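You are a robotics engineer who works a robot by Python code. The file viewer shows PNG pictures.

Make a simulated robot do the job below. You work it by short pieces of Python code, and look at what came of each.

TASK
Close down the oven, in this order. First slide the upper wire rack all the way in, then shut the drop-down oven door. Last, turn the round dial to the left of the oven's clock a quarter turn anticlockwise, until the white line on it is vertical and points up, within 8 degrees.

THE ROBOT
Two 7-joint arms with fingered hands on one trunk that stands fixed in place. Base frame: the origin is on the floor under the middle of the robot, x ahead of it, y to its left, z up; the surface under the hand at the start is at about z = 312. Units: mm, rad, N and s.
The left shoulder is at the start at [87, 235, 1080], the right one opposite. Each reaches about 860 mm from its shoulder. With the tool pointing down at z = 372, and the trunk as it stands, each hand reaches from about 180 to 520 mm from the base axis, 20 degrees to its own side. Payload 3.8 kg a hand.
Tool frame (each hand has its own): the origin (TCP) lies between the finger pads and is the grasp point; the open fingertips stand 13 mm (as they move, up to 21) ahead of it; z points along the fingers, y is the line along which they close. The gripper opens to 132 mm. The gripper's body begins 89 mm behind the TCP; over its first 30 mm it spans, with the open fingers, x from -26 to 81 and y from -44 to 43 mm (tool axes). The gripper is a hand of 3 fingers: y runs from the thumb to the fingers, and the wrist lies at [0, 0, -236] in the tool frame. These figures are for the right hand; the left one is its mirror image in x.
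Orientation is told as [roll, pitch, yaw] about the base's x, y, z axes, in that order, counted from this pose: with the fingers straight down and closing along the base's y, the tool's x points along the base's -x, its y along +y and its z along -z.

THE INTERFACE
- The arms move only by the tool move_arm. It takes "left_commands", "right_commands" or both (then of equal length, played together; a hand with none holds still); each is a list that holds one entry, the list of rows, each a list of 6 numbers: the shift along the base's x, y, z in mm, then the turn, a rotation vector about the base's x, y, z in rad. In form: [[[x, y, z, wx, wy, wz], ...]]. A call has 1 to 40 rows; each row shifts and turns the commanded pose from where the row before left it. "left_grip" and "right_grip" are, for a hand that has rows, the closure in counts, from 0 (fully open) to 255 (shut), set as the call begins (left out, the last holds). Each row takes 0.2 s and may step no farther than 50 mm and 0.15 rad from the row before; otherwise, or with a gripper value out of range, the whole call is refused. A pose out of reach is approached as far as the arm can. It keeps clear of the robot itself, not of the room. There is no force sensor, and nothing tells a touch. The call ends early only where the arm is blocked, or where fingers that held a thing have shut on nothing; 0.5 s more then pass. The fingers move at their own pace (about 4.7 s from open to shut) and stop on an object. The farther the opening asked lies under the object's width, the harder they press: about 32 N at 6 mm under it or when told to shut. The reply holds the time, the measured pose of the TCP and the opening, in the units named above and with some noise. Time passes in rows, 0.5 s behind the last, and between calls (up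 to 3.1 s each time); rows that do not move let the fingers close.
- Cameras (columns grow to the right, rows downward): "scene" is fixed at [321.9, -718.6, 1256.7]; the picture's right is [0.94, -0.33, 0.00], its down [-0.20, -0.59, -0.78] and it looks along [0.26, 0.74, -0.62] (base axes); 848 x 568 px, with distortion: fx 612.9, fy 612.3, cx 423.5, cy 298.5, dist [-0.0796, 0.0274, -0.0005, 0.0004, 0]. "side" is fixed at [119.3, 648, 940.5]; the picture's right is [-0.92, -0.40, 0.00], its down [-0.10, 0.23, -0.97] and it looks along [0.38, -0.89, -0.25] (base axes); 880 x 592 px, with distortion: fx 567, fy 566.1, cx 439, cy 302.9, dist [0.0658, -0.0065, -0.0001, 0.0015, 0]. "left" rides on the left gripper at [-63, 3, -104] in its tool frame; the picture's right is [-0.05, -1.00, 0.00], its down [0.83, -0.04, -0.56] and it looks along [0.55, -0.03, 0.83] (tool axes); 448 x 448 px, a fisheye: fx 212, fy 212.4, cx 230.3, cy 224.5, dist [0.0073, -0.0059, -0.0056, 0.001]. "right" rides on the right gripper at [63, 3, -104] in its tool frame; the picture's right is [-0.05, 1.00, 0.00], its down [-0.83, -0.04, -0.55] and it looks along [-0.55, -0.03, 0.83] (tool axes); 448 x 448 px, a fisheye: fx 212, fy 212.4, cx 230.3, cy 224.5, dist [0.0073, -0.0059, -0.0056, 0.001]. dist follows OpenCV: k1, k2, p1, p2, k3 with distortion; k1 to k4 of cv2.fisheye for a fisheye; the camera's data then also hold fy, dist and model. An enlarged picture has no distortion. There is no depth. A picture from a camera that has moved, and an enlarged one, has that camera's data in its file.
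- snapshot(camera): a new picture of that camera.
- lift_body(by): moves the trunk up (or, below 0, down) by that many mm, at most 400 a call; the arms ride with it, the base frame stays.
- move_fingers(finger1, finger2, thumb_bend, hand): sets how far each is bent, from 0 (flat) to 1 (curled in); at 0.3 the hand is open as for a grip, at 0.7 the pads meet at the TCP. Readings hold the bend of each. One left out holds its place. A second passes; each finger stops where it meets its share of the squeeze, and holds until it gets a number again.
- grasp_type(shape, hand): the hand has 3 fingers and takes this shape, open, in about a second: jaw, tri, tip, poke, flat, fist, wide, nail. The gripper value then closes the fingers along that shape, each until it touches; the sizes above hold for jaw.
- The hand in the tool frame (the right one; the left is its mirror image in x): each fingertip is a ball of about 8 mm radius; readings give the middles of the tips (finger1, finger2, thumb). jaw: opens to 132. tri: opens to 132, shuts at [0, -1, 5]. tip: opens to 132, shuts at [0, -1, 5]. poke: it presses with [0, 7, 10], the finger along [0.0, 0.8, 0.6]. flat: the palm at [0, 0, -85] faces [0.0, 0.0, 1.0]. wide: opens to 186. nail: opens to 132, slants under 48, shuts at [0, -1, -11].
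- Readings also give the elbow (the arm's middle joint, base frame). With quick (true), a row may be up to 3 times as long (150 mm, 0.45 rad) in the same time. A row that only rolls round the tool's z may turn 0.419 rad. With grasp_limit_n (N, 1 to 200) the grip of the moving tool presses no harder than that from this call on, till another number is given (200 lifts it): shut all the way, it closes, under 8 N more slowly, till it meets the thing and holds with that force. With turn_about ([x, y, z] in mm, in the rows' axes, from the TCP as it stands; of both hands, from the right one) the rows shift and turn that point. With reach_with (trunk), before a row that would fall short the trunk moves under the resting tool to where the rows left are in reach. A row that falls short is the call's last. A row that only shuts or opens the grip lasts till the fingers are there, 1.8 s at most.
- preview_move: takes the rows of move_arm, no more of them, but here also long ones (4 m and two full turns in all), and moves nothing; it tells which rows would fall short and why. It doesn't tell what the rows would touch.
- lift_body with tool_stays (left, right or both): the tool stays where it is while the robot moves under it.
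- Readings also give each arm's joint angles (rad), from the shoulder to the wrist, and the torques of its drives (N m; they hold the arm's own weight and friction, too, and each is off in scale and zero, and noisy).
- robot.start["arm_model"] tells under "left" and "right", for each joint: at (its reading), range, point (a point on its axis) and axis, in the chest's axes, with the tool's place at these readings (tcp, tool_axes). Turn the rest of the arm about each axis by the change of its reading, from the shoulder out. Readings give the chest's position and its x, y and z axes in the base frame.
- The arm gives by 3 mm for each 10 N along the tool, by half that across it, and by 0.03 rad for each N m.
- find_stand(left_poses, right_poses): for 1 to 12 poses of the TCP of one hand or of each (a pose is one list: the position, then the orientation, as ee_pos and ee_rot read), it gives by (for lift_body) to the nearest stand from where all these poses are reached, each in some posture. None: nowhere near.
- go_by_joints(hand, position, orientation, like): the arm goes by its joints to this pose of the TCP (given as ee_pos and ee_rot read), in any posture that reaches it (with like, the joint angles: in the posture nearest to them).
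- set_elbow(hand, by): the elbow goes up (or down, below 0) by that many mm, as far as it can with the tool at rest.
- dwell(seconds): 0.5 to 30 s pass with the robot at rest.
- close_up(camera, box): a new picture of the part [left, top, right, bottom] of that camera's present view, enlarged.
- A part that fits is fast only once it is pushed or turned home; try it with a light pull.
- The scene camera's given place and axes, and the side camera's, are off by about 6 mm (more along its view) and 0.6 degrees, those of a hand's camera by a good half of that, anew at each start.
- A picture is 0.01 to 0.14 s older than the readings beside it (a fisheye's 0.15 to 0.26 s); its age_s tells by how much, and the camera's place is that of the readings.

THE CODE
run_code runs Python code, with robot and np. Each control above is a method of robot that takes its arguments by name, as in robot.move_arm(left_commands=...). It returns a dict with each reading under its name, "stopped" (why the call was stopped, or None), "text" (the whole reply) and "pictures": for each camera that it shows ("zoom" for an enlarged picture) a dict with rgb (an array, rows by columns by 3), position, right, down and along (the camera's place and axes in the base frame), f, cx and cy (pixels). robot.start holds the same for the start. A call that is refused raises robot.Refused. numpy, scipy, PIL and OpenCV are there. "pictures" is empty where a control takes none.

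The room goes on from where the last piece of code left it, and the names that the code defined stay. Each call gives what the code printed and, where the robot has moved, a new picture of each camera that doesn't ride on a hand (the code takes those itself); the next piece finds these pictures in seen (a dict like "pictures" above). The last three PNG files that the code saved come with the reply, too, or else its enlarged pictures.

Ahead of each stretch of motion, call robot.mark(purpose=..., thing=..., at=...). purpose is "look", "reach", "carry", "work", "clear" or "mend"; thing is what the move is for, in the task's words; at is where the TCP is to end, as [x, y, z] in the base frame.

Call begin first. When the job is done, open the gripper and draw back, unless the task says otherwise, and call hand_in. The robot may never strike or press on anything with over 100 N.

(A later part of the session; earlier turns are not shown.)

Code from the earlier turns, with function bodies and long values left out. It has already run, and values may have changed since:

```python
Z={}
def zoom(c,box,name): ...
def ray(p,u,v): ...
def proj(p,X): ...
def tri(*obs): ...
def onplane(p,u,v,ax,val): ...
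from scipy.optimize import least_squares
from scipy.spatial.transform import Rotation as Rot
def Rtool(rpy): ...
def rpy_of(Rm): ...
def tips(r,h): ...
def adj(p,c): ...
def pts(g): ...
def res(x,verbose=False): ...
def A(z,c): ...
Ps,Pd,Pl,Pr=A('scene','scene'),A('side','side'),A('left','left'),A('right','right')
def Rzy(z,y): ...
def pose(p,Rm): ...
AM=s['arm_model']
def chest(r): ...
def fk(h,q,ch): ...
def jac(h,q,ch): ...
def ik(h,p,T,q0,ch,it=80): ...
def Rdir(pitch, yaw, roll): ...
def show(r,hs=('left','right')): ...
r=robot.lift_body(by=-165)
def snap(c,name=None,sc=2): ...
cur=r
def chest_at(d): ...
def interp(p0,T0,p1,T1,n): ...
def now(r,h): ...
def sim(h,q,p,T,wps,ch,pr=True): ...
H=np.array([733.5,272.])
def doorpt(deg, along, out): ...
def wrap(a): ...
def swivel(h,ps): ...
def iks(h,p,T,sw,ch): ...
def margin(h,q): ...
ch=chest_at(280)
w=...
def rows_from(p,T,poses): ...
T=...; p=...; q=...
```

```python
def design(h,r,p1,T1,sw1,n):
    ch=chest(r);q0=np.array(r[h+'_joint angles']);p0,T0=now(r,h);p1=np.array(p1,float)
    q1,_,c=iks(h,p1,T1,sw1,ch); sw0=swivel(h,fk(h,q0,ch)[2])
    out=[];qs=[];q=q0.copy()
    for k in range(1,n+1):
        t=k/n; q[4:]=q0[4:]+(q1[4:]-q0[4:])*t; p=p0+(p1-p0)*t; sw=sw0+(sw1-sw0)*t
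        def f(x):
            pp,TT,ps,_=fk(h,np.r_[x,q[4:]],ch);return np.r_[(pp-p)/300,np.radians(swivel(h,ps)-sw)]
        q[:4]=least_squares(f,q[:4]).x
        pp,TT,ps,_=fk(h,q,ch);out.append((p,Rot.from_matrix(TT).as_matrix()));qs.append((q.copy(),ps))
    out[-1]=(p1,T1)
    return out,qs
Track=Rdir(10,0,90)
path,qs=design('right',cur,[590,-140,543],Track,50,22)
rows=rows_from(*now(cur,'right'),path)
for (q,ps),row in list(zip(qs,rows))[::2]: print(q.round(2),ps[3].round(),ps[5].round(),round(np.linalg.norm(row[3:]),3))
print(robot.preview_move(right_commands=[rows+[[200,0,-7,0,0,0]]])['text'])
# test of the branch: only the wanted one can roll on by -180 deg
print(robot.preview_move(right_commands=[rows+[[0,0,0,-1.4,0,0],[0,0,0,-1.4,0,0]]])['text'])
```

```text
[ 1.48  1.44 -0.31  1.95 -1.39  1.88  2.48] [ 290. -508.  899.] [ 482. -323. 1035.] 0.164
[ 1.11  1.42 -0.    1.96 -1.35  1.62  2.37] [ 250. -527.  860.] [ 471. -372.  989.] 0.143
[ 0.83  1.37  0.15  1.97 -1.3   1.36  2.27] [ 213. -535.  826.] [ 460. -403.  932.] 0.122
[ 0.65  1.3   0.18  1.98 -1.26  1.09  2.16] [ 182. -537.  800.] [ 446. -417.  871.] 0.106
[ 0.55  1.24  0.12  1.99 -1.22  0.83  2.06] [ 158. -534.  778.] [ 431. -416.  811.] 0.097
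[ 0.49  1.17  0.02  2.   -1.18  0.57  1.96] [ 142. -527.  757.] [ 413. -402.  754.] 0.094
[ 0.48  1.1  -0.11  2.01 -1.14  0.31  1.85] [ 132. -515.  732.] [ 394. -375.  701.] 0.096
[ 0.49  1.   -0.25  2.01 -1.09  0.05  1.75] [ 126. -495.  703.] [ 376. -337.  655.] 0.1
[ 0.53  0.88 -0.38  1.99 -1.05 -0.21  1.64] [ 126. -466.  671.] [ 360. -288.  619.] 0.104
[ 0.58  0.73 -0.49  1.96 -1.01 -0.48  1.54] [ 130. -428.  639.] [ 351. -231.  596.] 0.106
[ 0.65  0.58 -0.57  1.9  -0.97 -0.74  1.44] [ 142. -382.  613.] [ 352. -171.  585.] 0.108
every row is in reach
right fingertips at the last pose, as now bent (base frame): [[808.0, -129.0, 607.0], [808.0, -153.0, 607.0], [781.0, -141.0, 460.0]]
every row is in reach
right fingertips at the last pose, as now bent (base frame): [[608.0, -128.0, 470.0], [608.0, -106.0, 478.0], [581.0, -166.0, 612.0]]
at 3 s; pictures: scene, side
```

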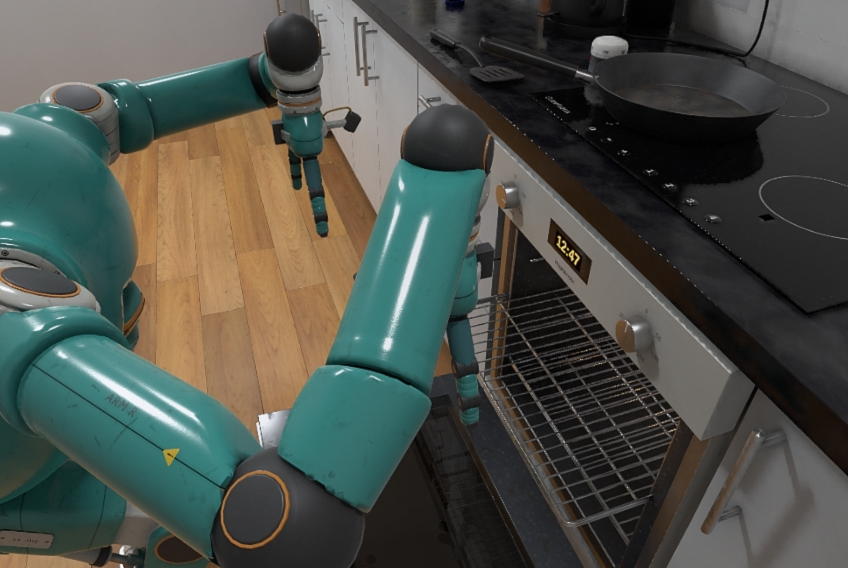

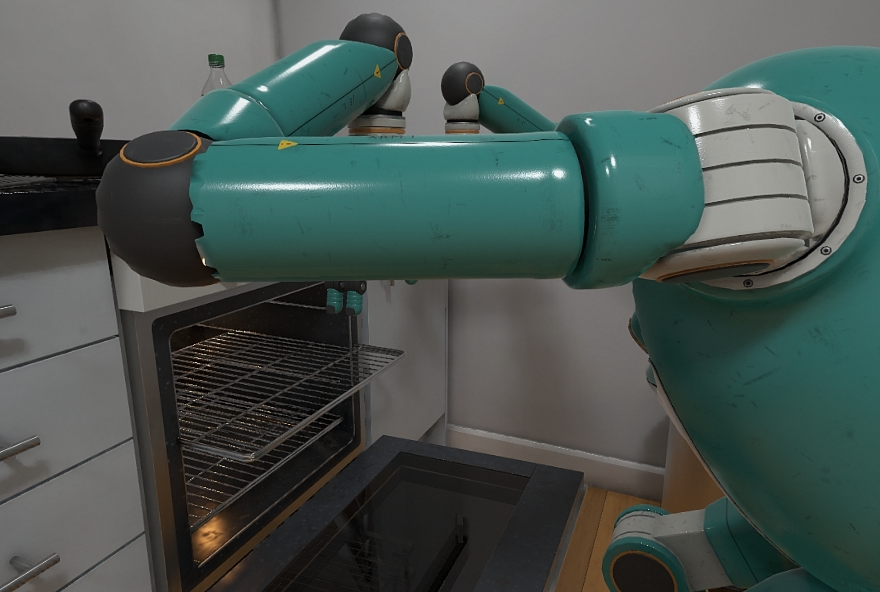

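```python
def resample(p,T,poses,ds=35,da=0.13):
    pl=[(np.array(p,float),T)]+[(np.array(a,float),b) for a,b in poses]
    c=[0]
    for (a,Ta),(b,Tb) in zip(pl,pl[1:]):
        c.append(c[-1]+max(np.linalg.norm(b-a)/ds,Rot.from_matrix(Tb@Ta.T).magnitude()/da,1e-6))
    n=int(np.ceil(c[-1]));out=[]
    for k in range(1,n+1):
        u=c[-1]*k/n;i=min(len(c)-2,int(np.searchsorted(c,u)-1));t=(u-c[i])/(c[i+1]-c[i])
        (a,Ta),(b,Tb)=pl[i],pl[i+1]
        out.append((a+(b-a)*t,Rot.from_rotvec(Rot.from_matrix(Tb@Ta.T).as_rotvec()*t).as_matrix()@Ta))
    return out
CMD={h:now(cur,h) for h in('left','right')}
def plan(h,poses,ds=35,da=0.13):
    return rows_from(*CMD[h],resample(*CMD[h],poses,ds,da))
def go(h,poses,ds=35,da=0.13,grip=None,**kw):
    global cur
    a={h+'_commands':[plan(h,poses,ds,da)]}
    if grip is not None:a[h+'_grip']=grip
    cur=robot.move_arm(**a,**kw)
    CMD[h]=(np.array(poses[-1][0],float),poses[-1][1])
    show(cur,(h,));p,T=now(cur,h)
    print('err',(p-CMD[h][0]).round(1),Rot.from_matrix(T@CMD[h][1].T).as_rotvec().round(3))
    if cur['stopped']:print(cur['text'])
    return cur
Track=Rdir(6,0,90)
path,qs=design('right',cur,[595,-140,538],Track,50,22)
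robot.mark(purpose='reach',thing='upper wire rack',at=[595,-140,538])
go('right',path,da=0.115,grip=255)
snap('right','r2');
```

```text
t 8.1 stopped None
right [593.7, -140.2, 537.6] [1.466, 0.004, -1.574] w 2.7 
 q [0.616, 0.347, -0.457, 1.763, -1.161, -0.67, 1.422] 
 tau [6.2, 0.57, 3.13, 6.41, -0.5, 0.14, 0.09] elbow [120.7, -315.8, 588.8] 
 tips [[12.0, 6.8, 4.6], [-11.7, 7.1, 5.2], [-0.2, -13.7, 4.0]] [0.7, 0.7, 0.68]
chest [72.0, 1.0, 918.2] [0.7933, 0.0001, -0.6088] [-211.0, 270.0]
err [-1.3 -0.2 -0.4] [ 0.004  0.    -0.003]
at 8 s; pictures: scene, side, r2.png
```

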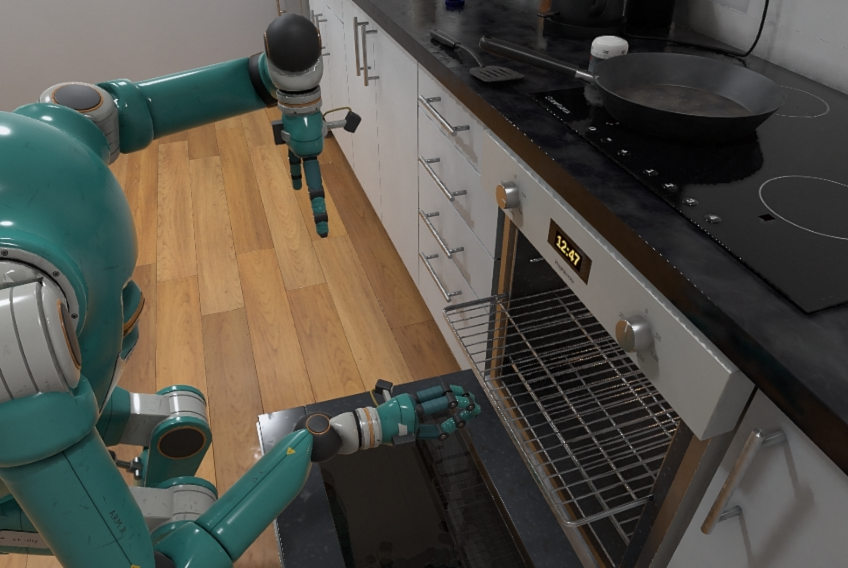

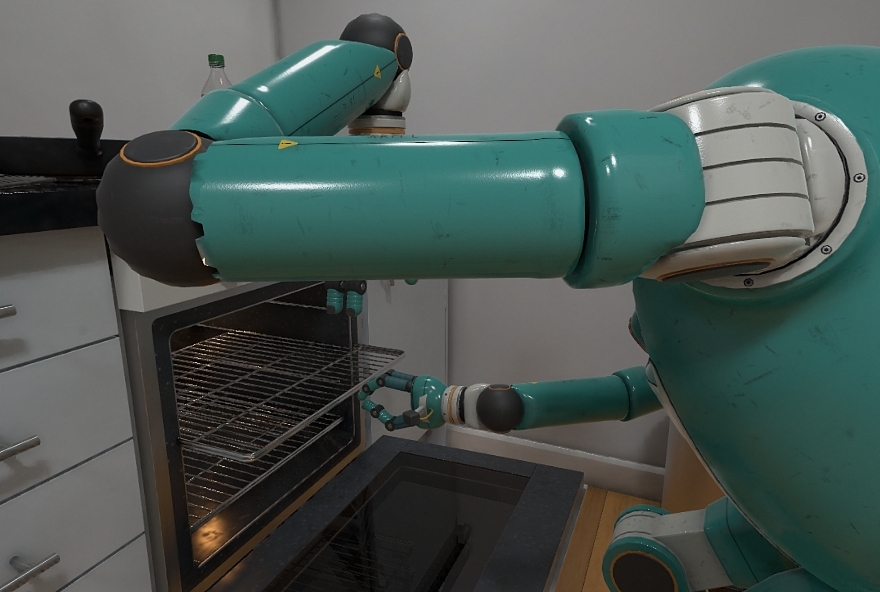

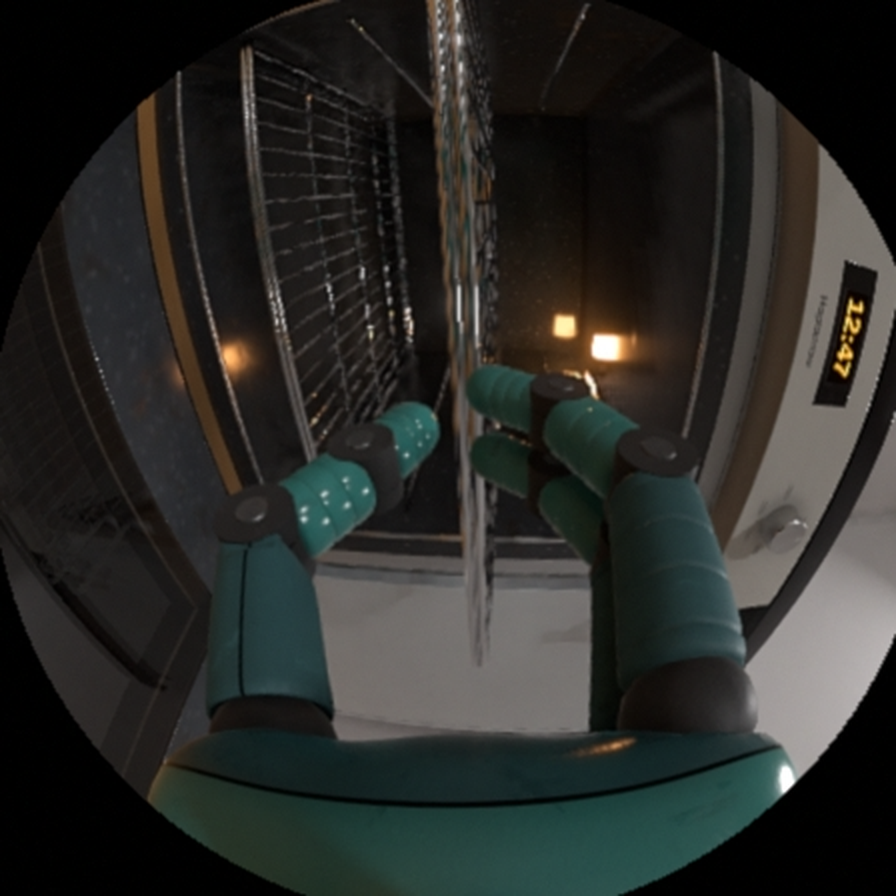

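```python
p=snap('right','r2')
zoom('right',[180,110,280,250],'z22')
zoom('side',[345,360,455,435],'z23')
for v in [(445,60),(450,160),(458,300),(474,600)]:
    print(onplane(p,v[0]/2,v[1]/2,0,641))
for y in(-60,-140,-250): print(y,[proj(Z['z22'],[641,y,z]).round() for z in(530,536,542)])
```

```text
z22 (448, 448, 3) {'position': array([492.5, -77.4, 550.9]), 'right': array([ 0.105 , -0.0551,  0.993 ]), 'down': array([-0.5569, -0.8305,  0.0128]), 'along': array([ 0.8239, -0.5543, -0.1179]), 'f': 611.4, 'cx': 225.0, 'cy': 372.8, 'age_s': 0.196}
z23 (587, 880, 3) {'position': array([119.3, 648. , 940.5]), 'right': array([-0.9182, -0.3961,  0.    ]), 'down': array([-0.0974,  0.2258, -0.9693]), 'along': array([ 0.384 , -0.89  , -0.2459]), 'f': 4449.6, 'cx': 745.7, 'cy': -448.1, 'age_s': 0.033}
[641.  -26.2 533. ]
[641.  -63.6 532.5]
[ 641.  -113.6  532.3]
[ 641.  -284.2  531.7]
-60 [array([ 193., -144.]), array([ 224., -147.]), array([ 256., -150.])]
-140 [array([218., 254.]), array([241., 254.]), array([264., 254.])]
-250 [array([237., 540.]), array([254., 541.]), array([270., 542.])]
at 8 s; pictures: r2.png, z22.png, z23.png
```

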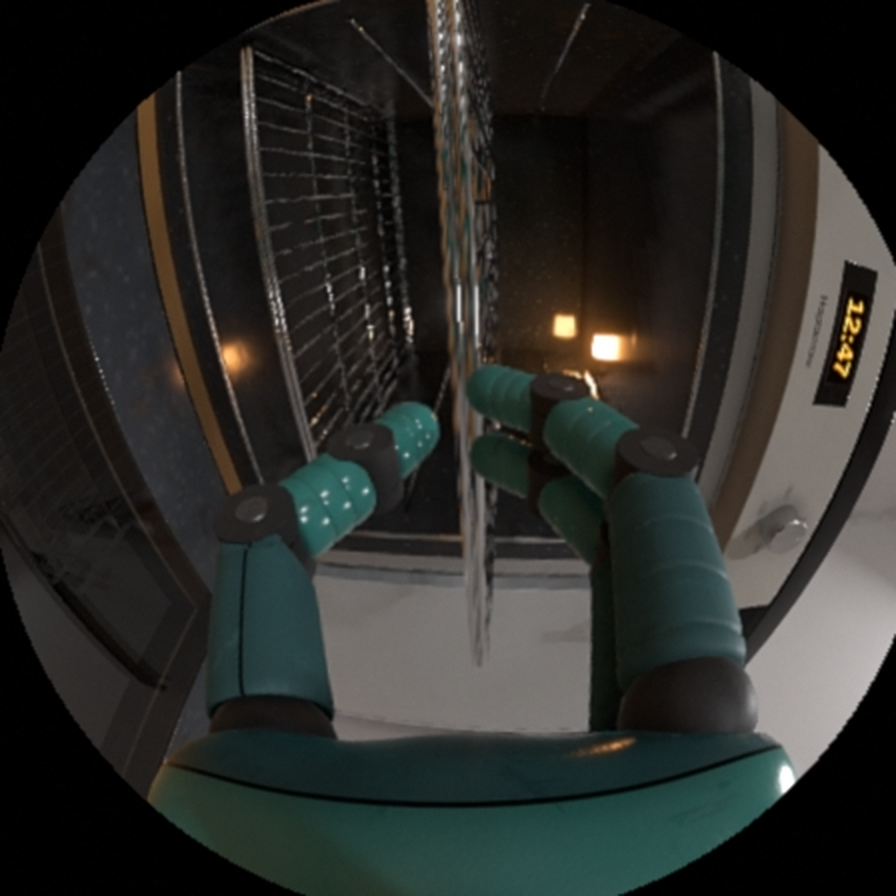

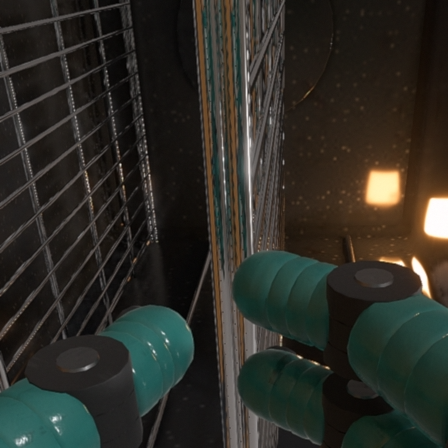

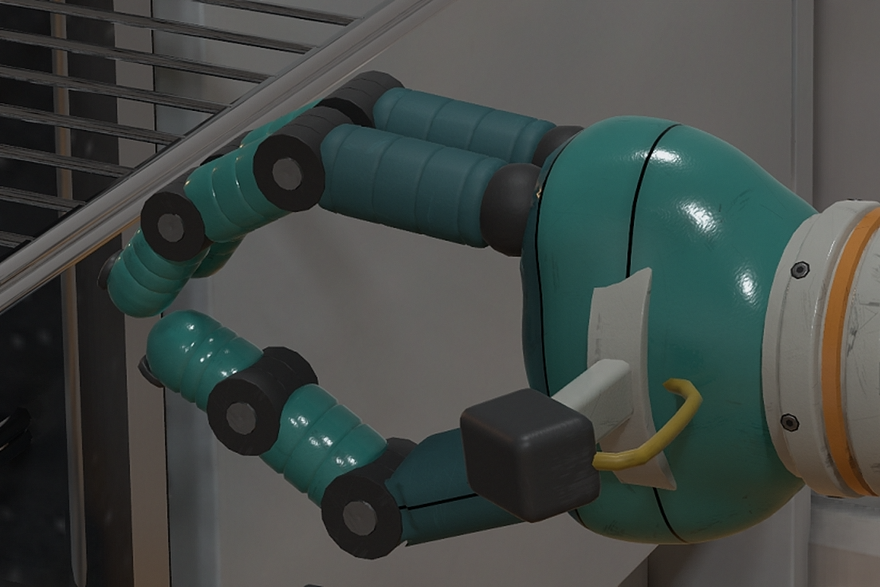

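```python
robot.mark(purpose='work',thing='upper wire rack',at=[783,-138,536])
ps_=[([x,-138,536],Track) for x in (610,620,628,636,648,664,682,700,718,735,750,760,768)]
cur=robot.move_arm(right_commands=[rows_from(*CMD['right'],ps_)]);CMD['right']=(np.array(ps_[-1][0],float),Track)
show(cur,('right',))
snap('right','r3');zoom('side',[140,270,440,520],'z24');zoom('scene',[420,270,720,560],'z25');
```

```text
t 11.1 stopped None
right [767.6, -139.2, 535.2] [1.466, 0.004, -1.572] w 0.0 
 q [1.089, 0.307, -0.37, 1.133, -1.208, -0.494, 1.646] 
 tau [13.88, 1.63, 3.65, 5.83, -0.27, 0.04, 0.1] elbow [271.5, -270.0, 624.4] 
 tips [[12.8, 2.4, 3.6], [-11.9, 2.1, 3.7], [0.7, -7.1, 2.1]] [0.72, 0.72, 0.71]
chest [71.9, 0.9, 917.8] [0.7934, 0.0, -0.6087] [-211.0, 270.0]
z24 (587, 880, 3) {'position': array([119.3, 648. , 940.5]), 'right': array([-0.9182, -0.3961,  0.    ]), 'down': array([-0.0974,  0.2258, -0.9693]), 'along': array([ 0.384 , -0.89  , -0.2459]), 'f': 1338.8, 'cx': 786.5, 'cy': 77.8, 'age_s': 0.024}
z25 (572, 848, 3) {'position': array([ 321.9, -718.6, 1256.7]), 'right': array([ 0.9449, -0.3274,  0.    ]), 'down': array([-0.2037, -0.5878, -0.783 ]), 'along': array([ 0.2563,  0.7398, -0.6221]), 'f': 1172.4, 'cx': 135.1, 'cy': 55.2, 'age_s': 0.039}
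at 11 s; pictures: scene, side, r3.png, z24.png, z25.png
```

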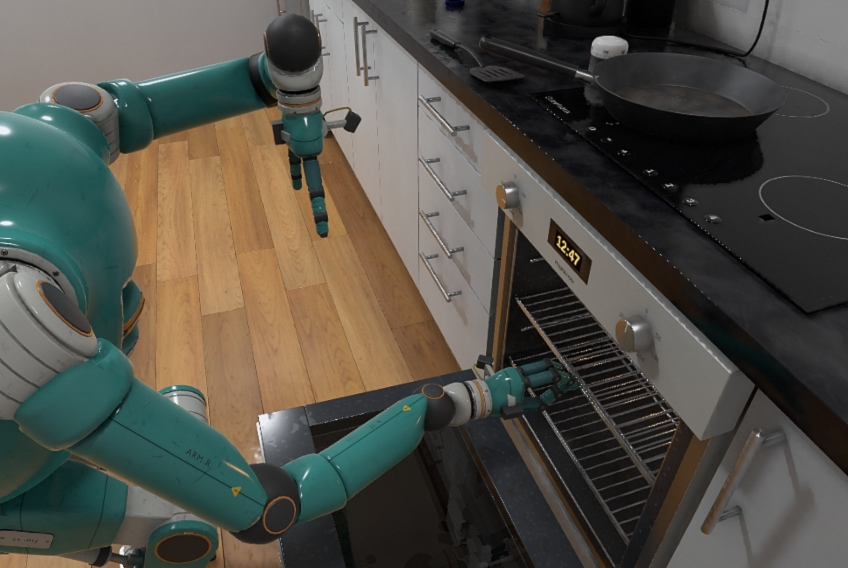

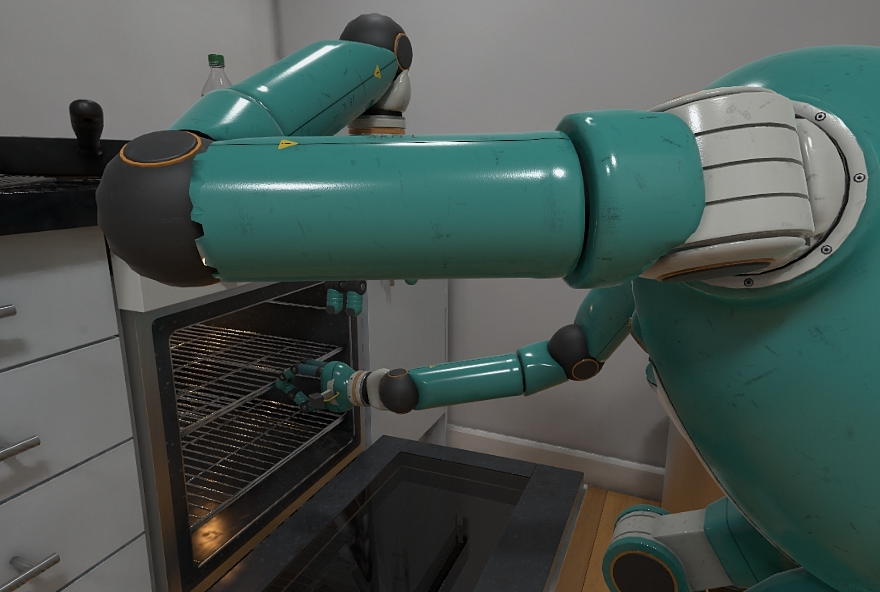

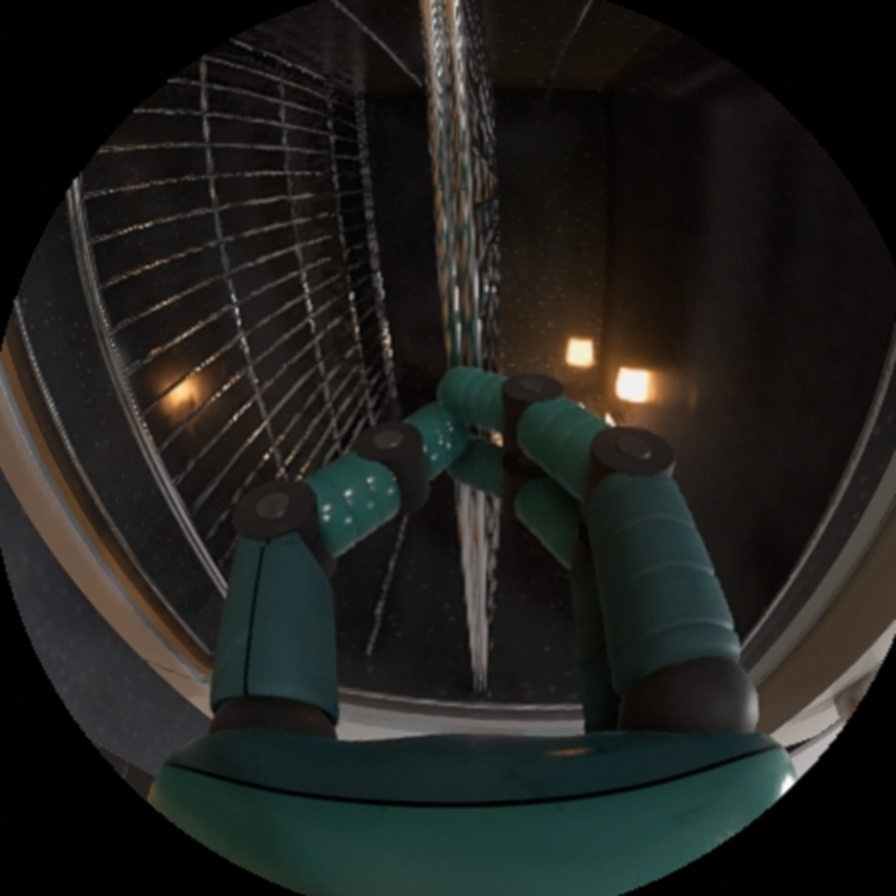

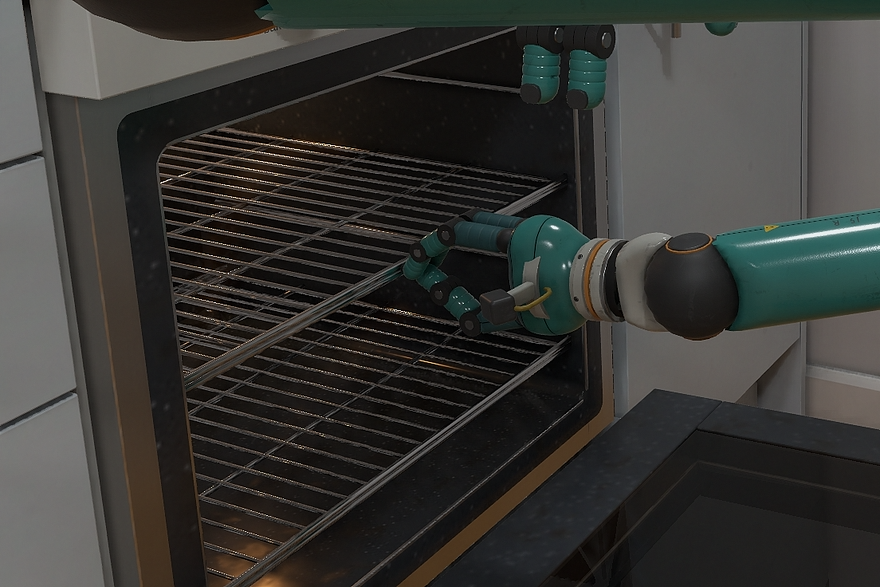

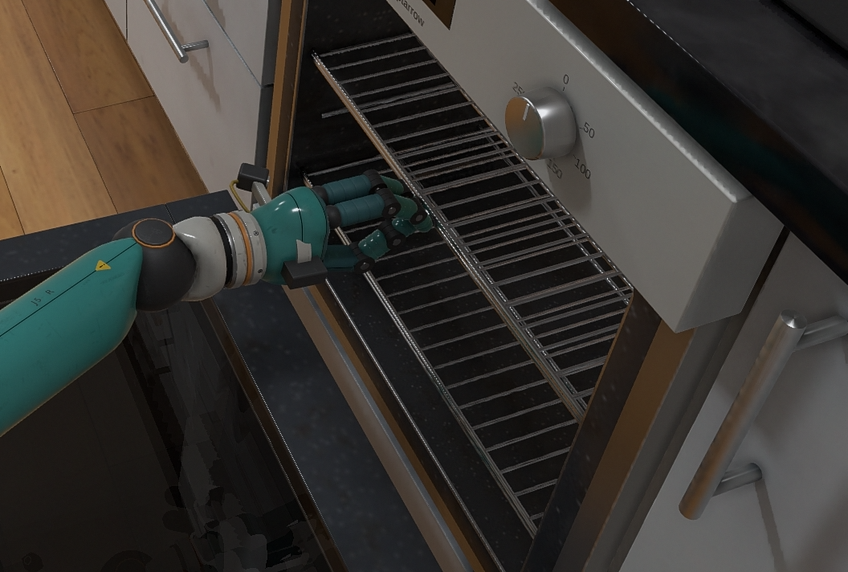

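```python
print('upper',onplane(A('z25','scene'),316,55,1,96),'lower',onplane(A('z4','scene'),303,170,1,96))
def dforce(h,r,r0):
    J=jac(h,r[h+'_joint angles'],chest(r))[0][:3]/1000
    dt=np.array(r[h+'_joint torques'])-np.array(r0[h+'_joint torques'])
    return np.linalg.lstsq(J.T,dt,rcond=None)[0]
base=cur
for x in (776,780,784,787,790,793):
    cur=robot.move_arm(right_commands=[rows_from(*CMD['right'],[([x,-138,536],Track)])]);CMD['right']=(np.array([x,-138,536.]),Track)
    F=dforce('right',cur,base);lag=x-cur['right_ee_pos'][0]
    print(x,cur['right_ee_pos'],F.round(1),cur['right_fingertips'],cur['stopped'])
    if F[0]>9 or lag>3.5 or cur['stopped']:break
zoom('side',[140,270,440,520],'z24');zoom('scene',[430,285,560,400],'z26');
```

```text
upper [792.8  96.  525.8] lower [793.8  96.  364.6]
776 [772.7, -138.4, 535.0] [16.7  1.5 -4.7] [[11.7, 1.6, 4.0], [-12.1, 0.7, 4.3], [0.6, -6.7, 3.6]] None
z24 (587, 880, 3) {'position': array([119.3, 648. , 940.5]), 'right': array([-0.9182, -0.3961,  0.    ]), 'down': array([-0.0974,  0.2258, -0.9693]), 'along': array([ 0.384 , -0.89  , -0.2459]), 'f': 1338.8, 'cx': 786.5, 'cy': 77.8, 'age_s': 0.04}
z26 (572, 848, 3) {'position': array([ 321.9, -718.6, 1256.7]), 'right': array([ 0.9449, -0.3274,  0.    ]), 'down': array([-0.2037, -0.5878, -0.783 ]), 'along': array([ 0.2563,  0.7398, -0.6221]), 'f': 3027.3, 'cx': 68.7, 'cy': 66.8, 'age_s': 0.021}
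at 12 s; pictures: scene, side, z24.png, z26.png
```

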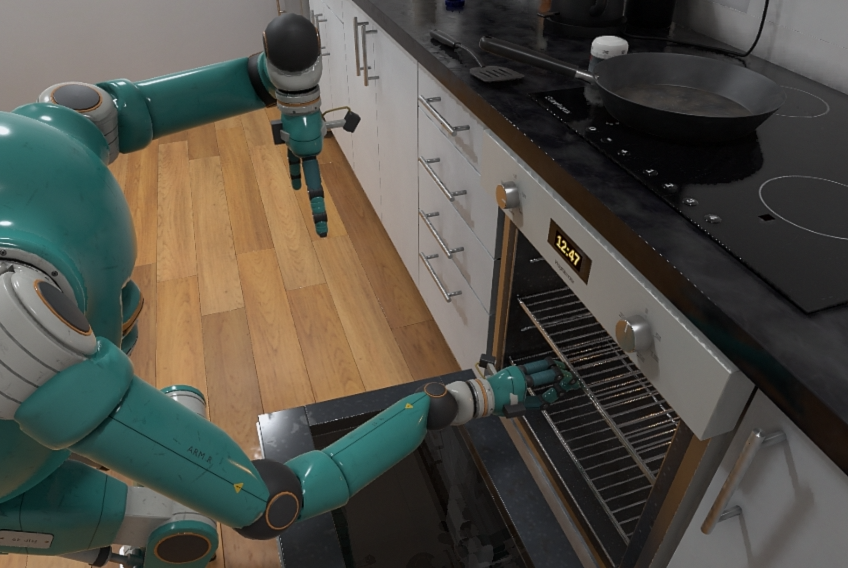

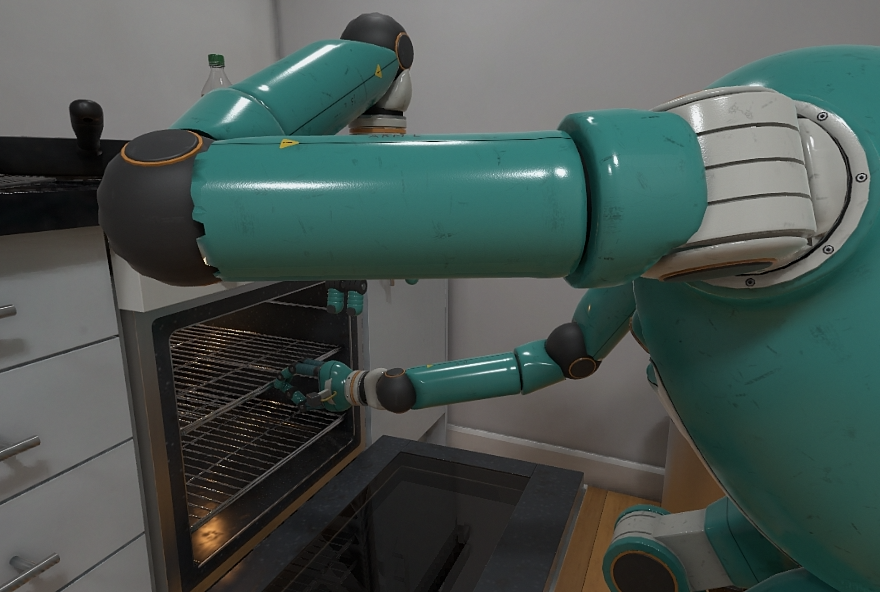

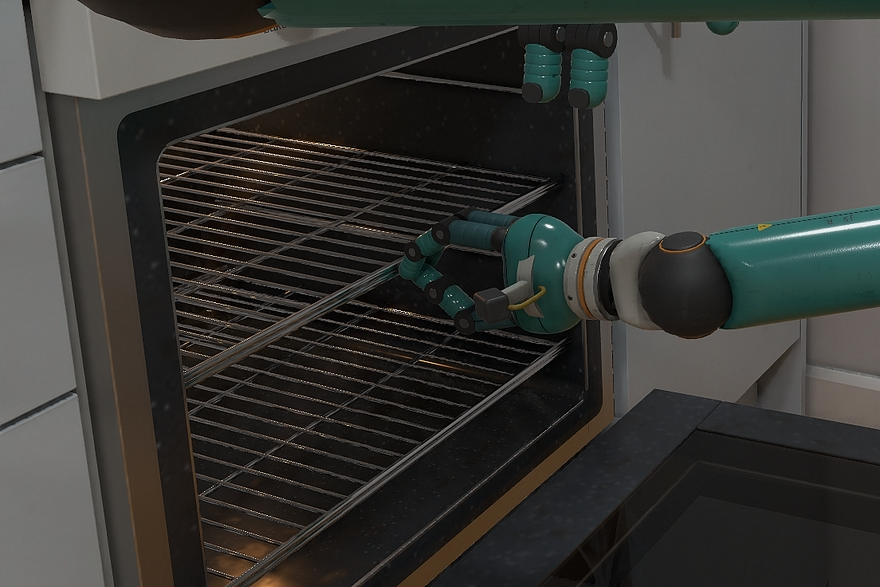

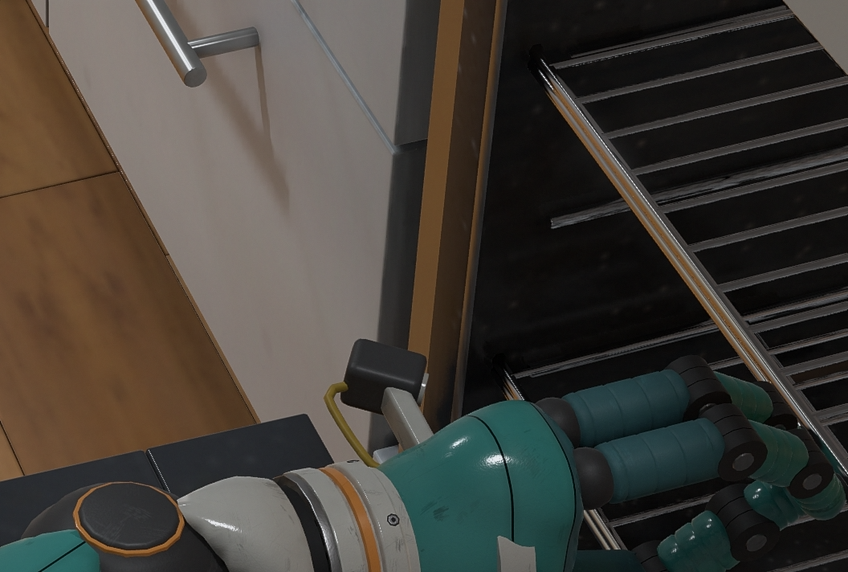

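```python
print('upper',onplane(A('z26','scene'),535,56,1,96),'lower',onplane(A('z26','scene'),503,362,1,96))
print('upper',onplane(A('z26','scene'),548,66,1,85),'lower',onplane(A('z26','scene'),515,374,1,85))
print('side upper',onplane(A('z24','side'),559,178,1,-368),'lower',onplane(A('z24','side'),567,342,1,-368))
ch=chest(cur)
for p,T in [([650,-160,536],Track),([450,-280,515],Rdir(6,10,90)),([250,-330,470],Rdir(6,10,90)),([215,-330,440],Rdir(6,0,90))]:
    for sw in(20,50):
        q,q2,c=iks('right',np.array(p),T,sw,ch);print(p,sw,q.round(2),round(margin('right',q),2),fk('right',q,ch)[2][3].round())
w=[([700,-145,536],Track),([600,-185,530],Track),([450,-270,510],Rdir(6,5,90)),([300,-315,480],Rdir(6,5,90)),([235,-320,455],Rdir(6,2,90)),([210,-320,420],Rdir(6,0,90))]
print(robot.preview_move(right_commands=[plan('right',w)])['text'])
```

```text
upper [791.9  96.  531.1] lower [794.1  96.  365.2]
upper [791.8  85.  534.5] lower [794.2  85.  368.3]
side upper [ 796.2 -368.   533.9] lower [ 794.9 -368.   366.4]
[650, -160, 536] 20 [ 0.68  0.18 -0.18  1.62 -1.1  -0.4   1.23] 0.58 [ 136. -266.  580.]
[650, -160, 536] 50 [ 0.81  0.52 -0.57  1.63 -1.05 -0.75  1.57] 0.89 [ 191. -352.  610.]
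[450, -280, 515] 20 [ 0.04  0.4  -0.03  1.96 -2.71 -0.15  3.02] -0.02 [ -58. -366.  643.]
[450, -280, 515] 50 [ 0.13  0.81 -0.38  1.96 -1.69 -0.55  2.24] 0.55 [   2. -466.  686.]
[250, -330, 470] 20 [-0.35  0.47 -0.12  1.77 -2.86 -0.76 -3.1 ] -0.1 [-154. -384.  739.]
[250, -330, 470] 50 [-0.23  0.85 -0.51  1.77 -2.24 -1.    2.73] 0.28 [ -85. -474.  756.]
[215, -330, 440] 20 [-0.34  0.4  -0.22  1.65 -2.66 -0.89  2.97] 0.03 [-159. -359.  728.]
[215, -330, 440] 50 [-0.19  0.74 -0.64  1.66 -2.14 -1.17  2.63] 0.37 [ -95. -446.  730.]
every row is in reach
right fingertips at the last pose, as now bent (base frame): [[214.0, -308.0, 420.0], [214.0, -332.0, 420.0], [212.0, -320.0, 413.0]]
at 12 s; pictures: scene, side
```

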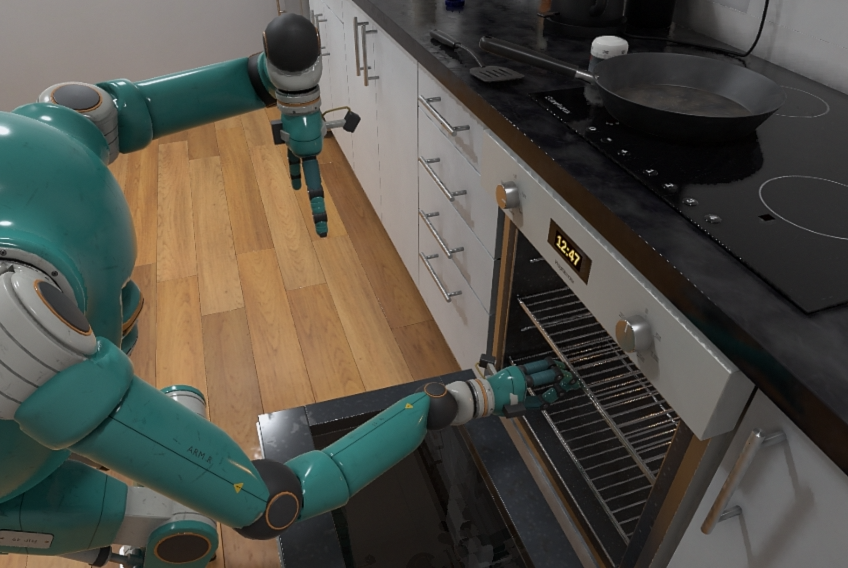

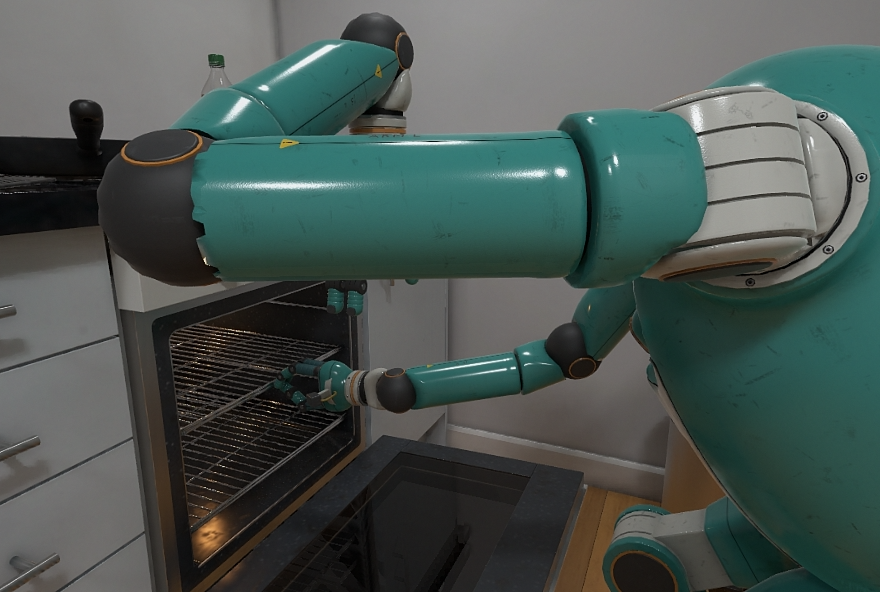

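```python
w=[([700,-148,536],Track),([600,-190,528],Track),([450,-270,505],Rdir(6,3,90)),([320,-308,475],Rdir(5,2,90)),([250,-315,440],Rdir(3,0,90)),([215,-315,395],Rdir(2,0,90))]
pr=robot.preview_move(right_commands=[plan('right',w,40)]);print(pr['text'])
if 'every row is in reach' in pr:
    robot.mark(purpose='reach',thing='oven door',at=[215,-315,395])
    go('right',w,ds=40,grip=165)
    snap('right','r4')
```

```text
every row is in reach
right fingertips at the last pose, as now bent (base frame): [[219.0, -303.0, 395.0], [219.0, -327.0, 395.0], [218.0, -315.0, 387.0]]
t 15.3 stopped None
right [218.5, -314.0, 395.1] [1.534, -0.001, -1.565] w 45.8 
 q [-0.04, 0.609, -0.703, 1.367, -2.213, -1.293, 2.719] 
 tau [-8.34, 4.66, 1.02, 3.1, -0.22, -0.69, 0.13] elbow [-75.2, -409.8, 681.9] 
 tips [[11.8, 32.4, 6.3], [-11.8, 32.1, 6.4], [0.1, -32.0, 3.9]] [0.56, 0.56, 0.56]
chest [72.1, -0.4, 918.6] [0.7931, 0.0, -0.6091] [-211.0, 270.0]
err [3.5 1.  0.1] [-0.001  0.002  0.006]
at 15 s; pictures: scene, side, r4.png
```

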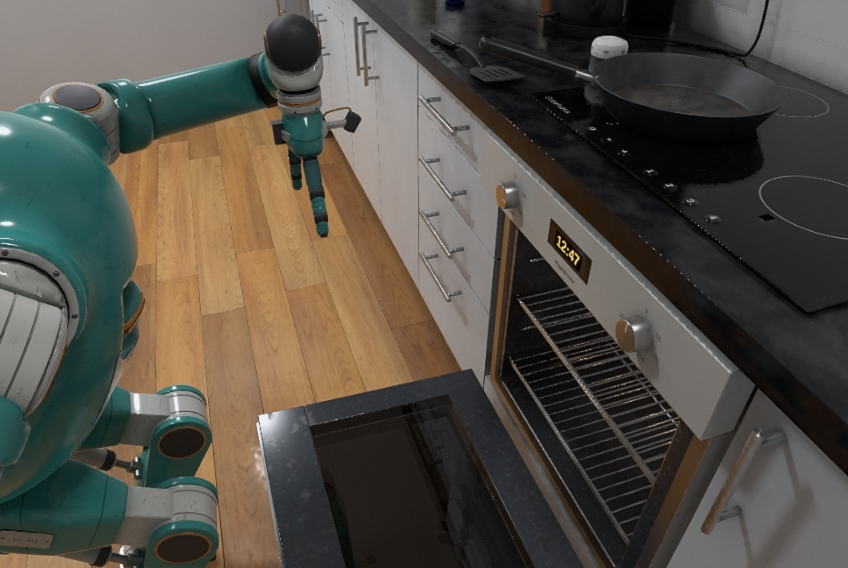

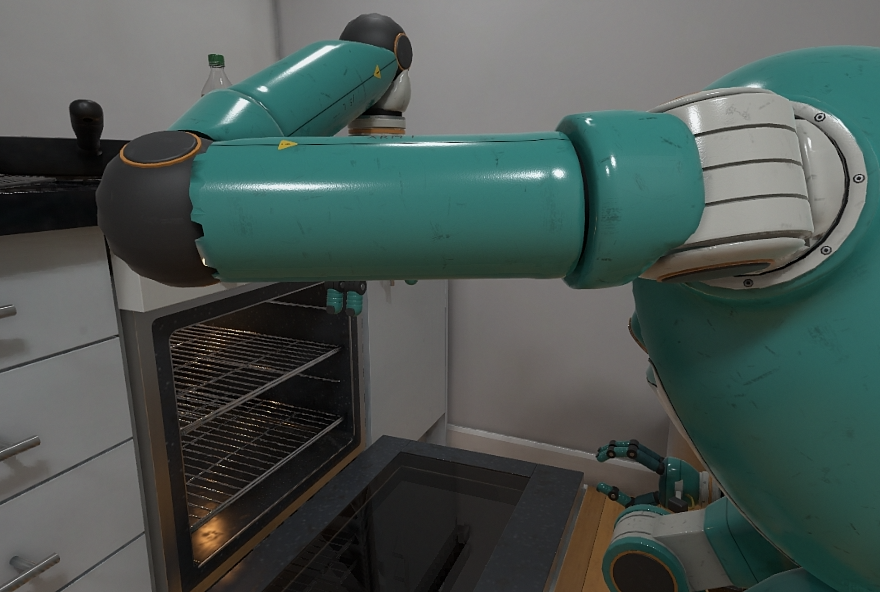

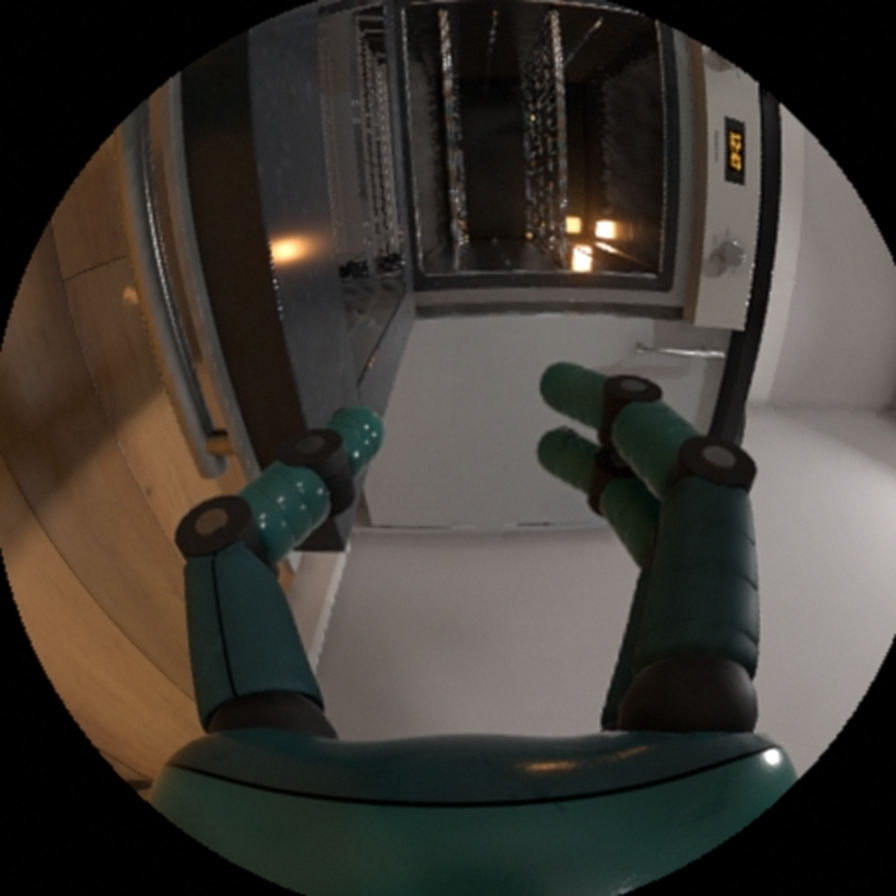

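```python
CMD['right']=now(cur,'right')
zoom('right',[75,190,145,260],'z27')
zoom('right',[45,80,155,190],'z28')
zoom('right',[120,220,200,300],'z29')
Tl=Rdir(0,0,75)
pathL,qs=design('left',cur,[600,70,812],Tl,35,22)
rows=rows_from(*now(cur,'left'),pathL)
for (q,ps),row in list(zip(qs,rows))[::2]: print(q.round(2),ps[3].round(),ps[5].round(),round(np.linalg.norm(row[3:]),3))
CMD['left']=now(cur,'left')
rows=plan('left',pathL,da=0.14);print(len(rows))
print(robot.preview_move(left_commands=[rows+[[112,-36,-15,0,0,0],[0,0,0,-1.65,0,0]]])['text'])
```

```text
z27 (448, 448, 3) {'position': array([ 114. , -250.1,  401.6]), 'right': array([ 0.0381, -0.0504,  0.998 ]), 'down': array([-0.5526, -0.8332, -0.021 ]), 'along': array([ 0.8326, -0.5507, -0.0596]), 'f': 926.1, 'cx': 841.6, 'cy': 221.0, 'age_s': 0.226}
z28 (448, 448, 3) {'position': array([ 114. , -250.1,  401.6]), 'right': array([ 0.0381, -0.0504,  0.998 ]), 'down': array([-0.5526, -0.8332, -0.021 ]), 'along': array([ 0.8326, -0.5507, -0.0596]), 'f': 359.9, 'cx': 582.4, 'cy': 481.4, 'age_s': 0.226}
z29 (448, 448, 3) {'position': array([ 114. , -250.1,  401.6]), 'right': array([ 0.0381, -0.0504,  0.998 ]), 'down': array([-0.5526, -0.8332, -0.021 ]), 'along': array([ 0.8326, -0.5507, -0.0596]), 'f': 981.1, 'cx': 589.3, 'cy': 34.0, 'age_s': 0.226}
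[ 1.81  1.05 -0.59  2.11 -1.35  1.86  0.1 ] [390. 408. 880.] [ 449.  156. 1029.] 0.295
[ 1.44  1.12 -0.28  2.1  -1.29  1.56  0.18] [335. 458. 823.] [467. 245. 986.] 0.265
[ 1.12  1.11 -0.08  2.1  -1.22  1.26  0.27] [280. 481. 773.] [464. 299. 924.] 0.234
[ 0.9   1.05 -0.01  2.12 -1.16  0.96  0.35] [233. 486. 735.] [449. 320. 859.] 0.213
[ 0.75  0.97 -0.03  2.15 -1.09  0.66  0.44] [197. 480. 705.] [427. 315. 803.] 0.203
[ 0.68  0.88 -0.11  2.18 -1.03  0.36  0.53] [173. 463. 678.] [403. 290. 758.] 0.2
[ 0.66  0.77 -0.22  2.22 -0.97  0.06  0.61] [160. 437. 651.] [380. 250. 730.] 0.199
[ 0.68  0.64 -0.33  2.26 -0.9  -0.24  0.7 ] [160. 402. 627.] [362. 202. 721.] 0.193
[ 0.74  0.53 -0.42  2.28 -0.84 -0.54  0.78] [173. 362. 610.] [351. 156. 733.] 0.177
[ 0.84  0.42 -0.48  2.29 -0.77 -0.84  0.87] [199. 323. 604.] [350. 116. 759.] 0.154
[ 0.97  0.35 -0.52  2.28 -0.71 -1.14  0.96] [236. 288. 610.] [357.  85. 793.] 0.133
32
every row is in reach
left fingertips at the last pose, as now bent (base frame): [[715.0, 109.0, 783.0], [715.0, 101.0, 761.0], [714.0, -36.0, 822.0]]
at 15 s; pictures: scene, side, z27.png, z28.png, z29.png
```

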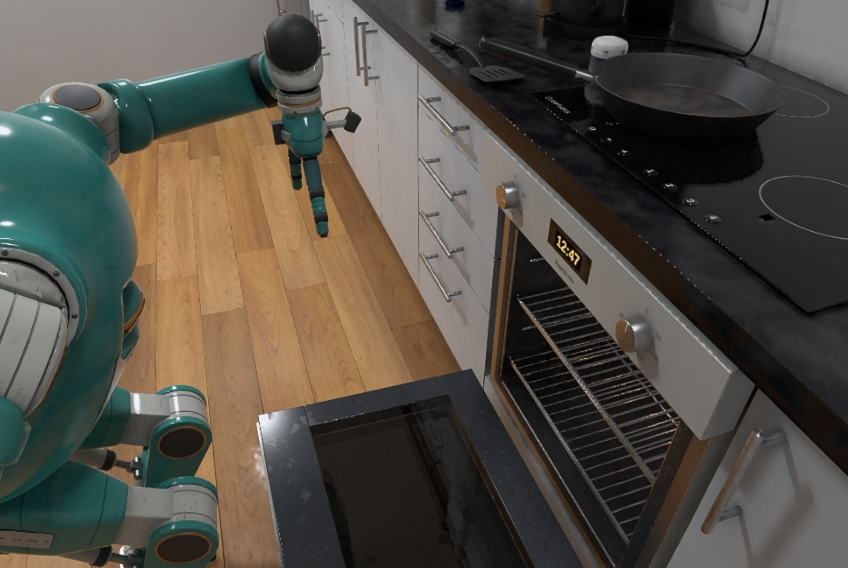

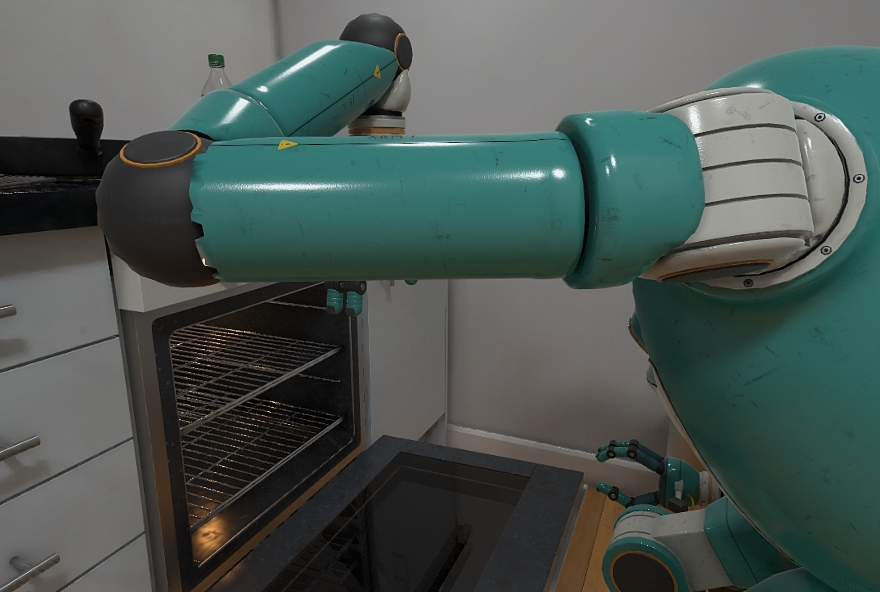

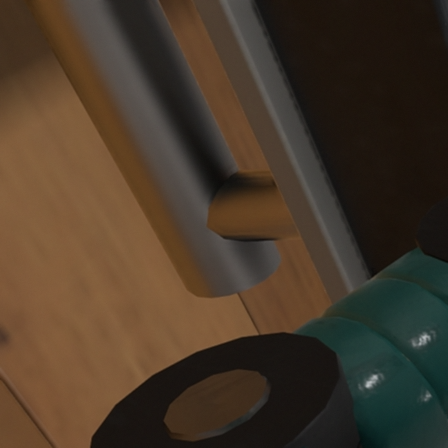

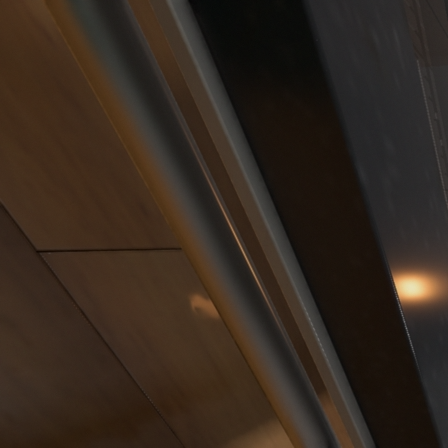

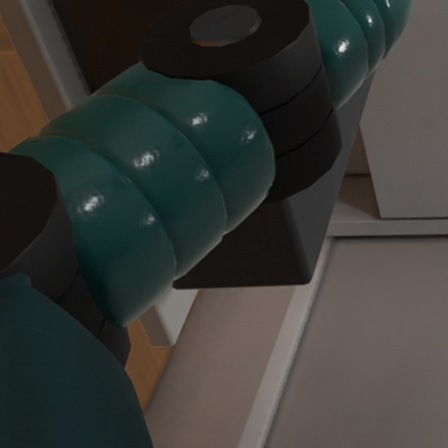

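```python
print('inner corner',tri((Z['z29'],309,284),(A('z10','side'),471,128)), proj(Z['z29'],[267.3,-421,321.8]))
print('plate corner',tri((Z['z29'],173,346),(A('z10','side'),498,220)), proj(Z['z29'],[259.6,-434,288.3]))
print('plate bottom',onplane(Z['z29'],152,346,0,259.6))
for x in(290,300,310,320): print(x,onplane(Z['z27'],234,272,0,x),onplane(Z['z27'],205,208,0,x))
for D in(300,340,376):
  for pit in(0,-10,-20):
    q,q2,c=iks('right',np.array([310,-315,232]),Rdir(pit,0,90),55,chest_at(D));print(D,pit,q.round(2),round(margin('right',q),2),round(c,4))
```

```text
inner corner (array([ 266.6, -418.1,  323.3]), [0.2, 0.2]) [306.95144339 291.09553372]
plate corner (array([ 259.2, -430. ,  290.5]), [0.1, 0.1]) [168.80200764 355.59215404]
plate bottom [ 259.6 -430.6  285.3]
290 [ 290.  -377.7  239.6] [ 290.  -359.1  240.5]
300 [ 300.  -385.   230.4] [ 300.  -365.3  231.3]
310 [ 310.  -392.2  221.1] [ 310.  -371.5  222.2]
320 [ 320.  -399.5  211.9] [ 320.  -377.7  213. ]
300 0 [ 0.3   0.6  -0.71  1.2  -2.12 -1.3   2.75] 0.25 0.0
300 -10 [ 0.42  0.5  -0.74  0.9  -2.19 -1.55  2.88] 0.12 0.0
300 -20 [ 0.65  0.3  -0.76  0.3  -2.18 -1.89  3.13] -0.13 0.0
340 0 [ 0.23  0.68 -0.67  1.43 -2.1  -1.26  2.65] 0.35 0.0
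340 -10 [ 0.34  0.6  -0.7   1.19 -2.19 -1.47  2.77] 0.24 0.0
340 -20 [ 0.47  0.51 -0.73  0.9  -2.24 -1.71  2.88] 0.12 0.0
376 0 [ 0.18  0.74 -0.63  1.6  -2.08 -1.23  2.58] 0.42 0.0
376 -10 [ 0.28  0.67 -0.67  1.4  -2.18 -1.43  2.69] 0.32 0.0
376 -20 [ 0.39  0.6  -0.69  1.17 -2.25 -1.64  2.78] 0.23 0.0
at 15 s; pictures: none, as the robot has not moved
```

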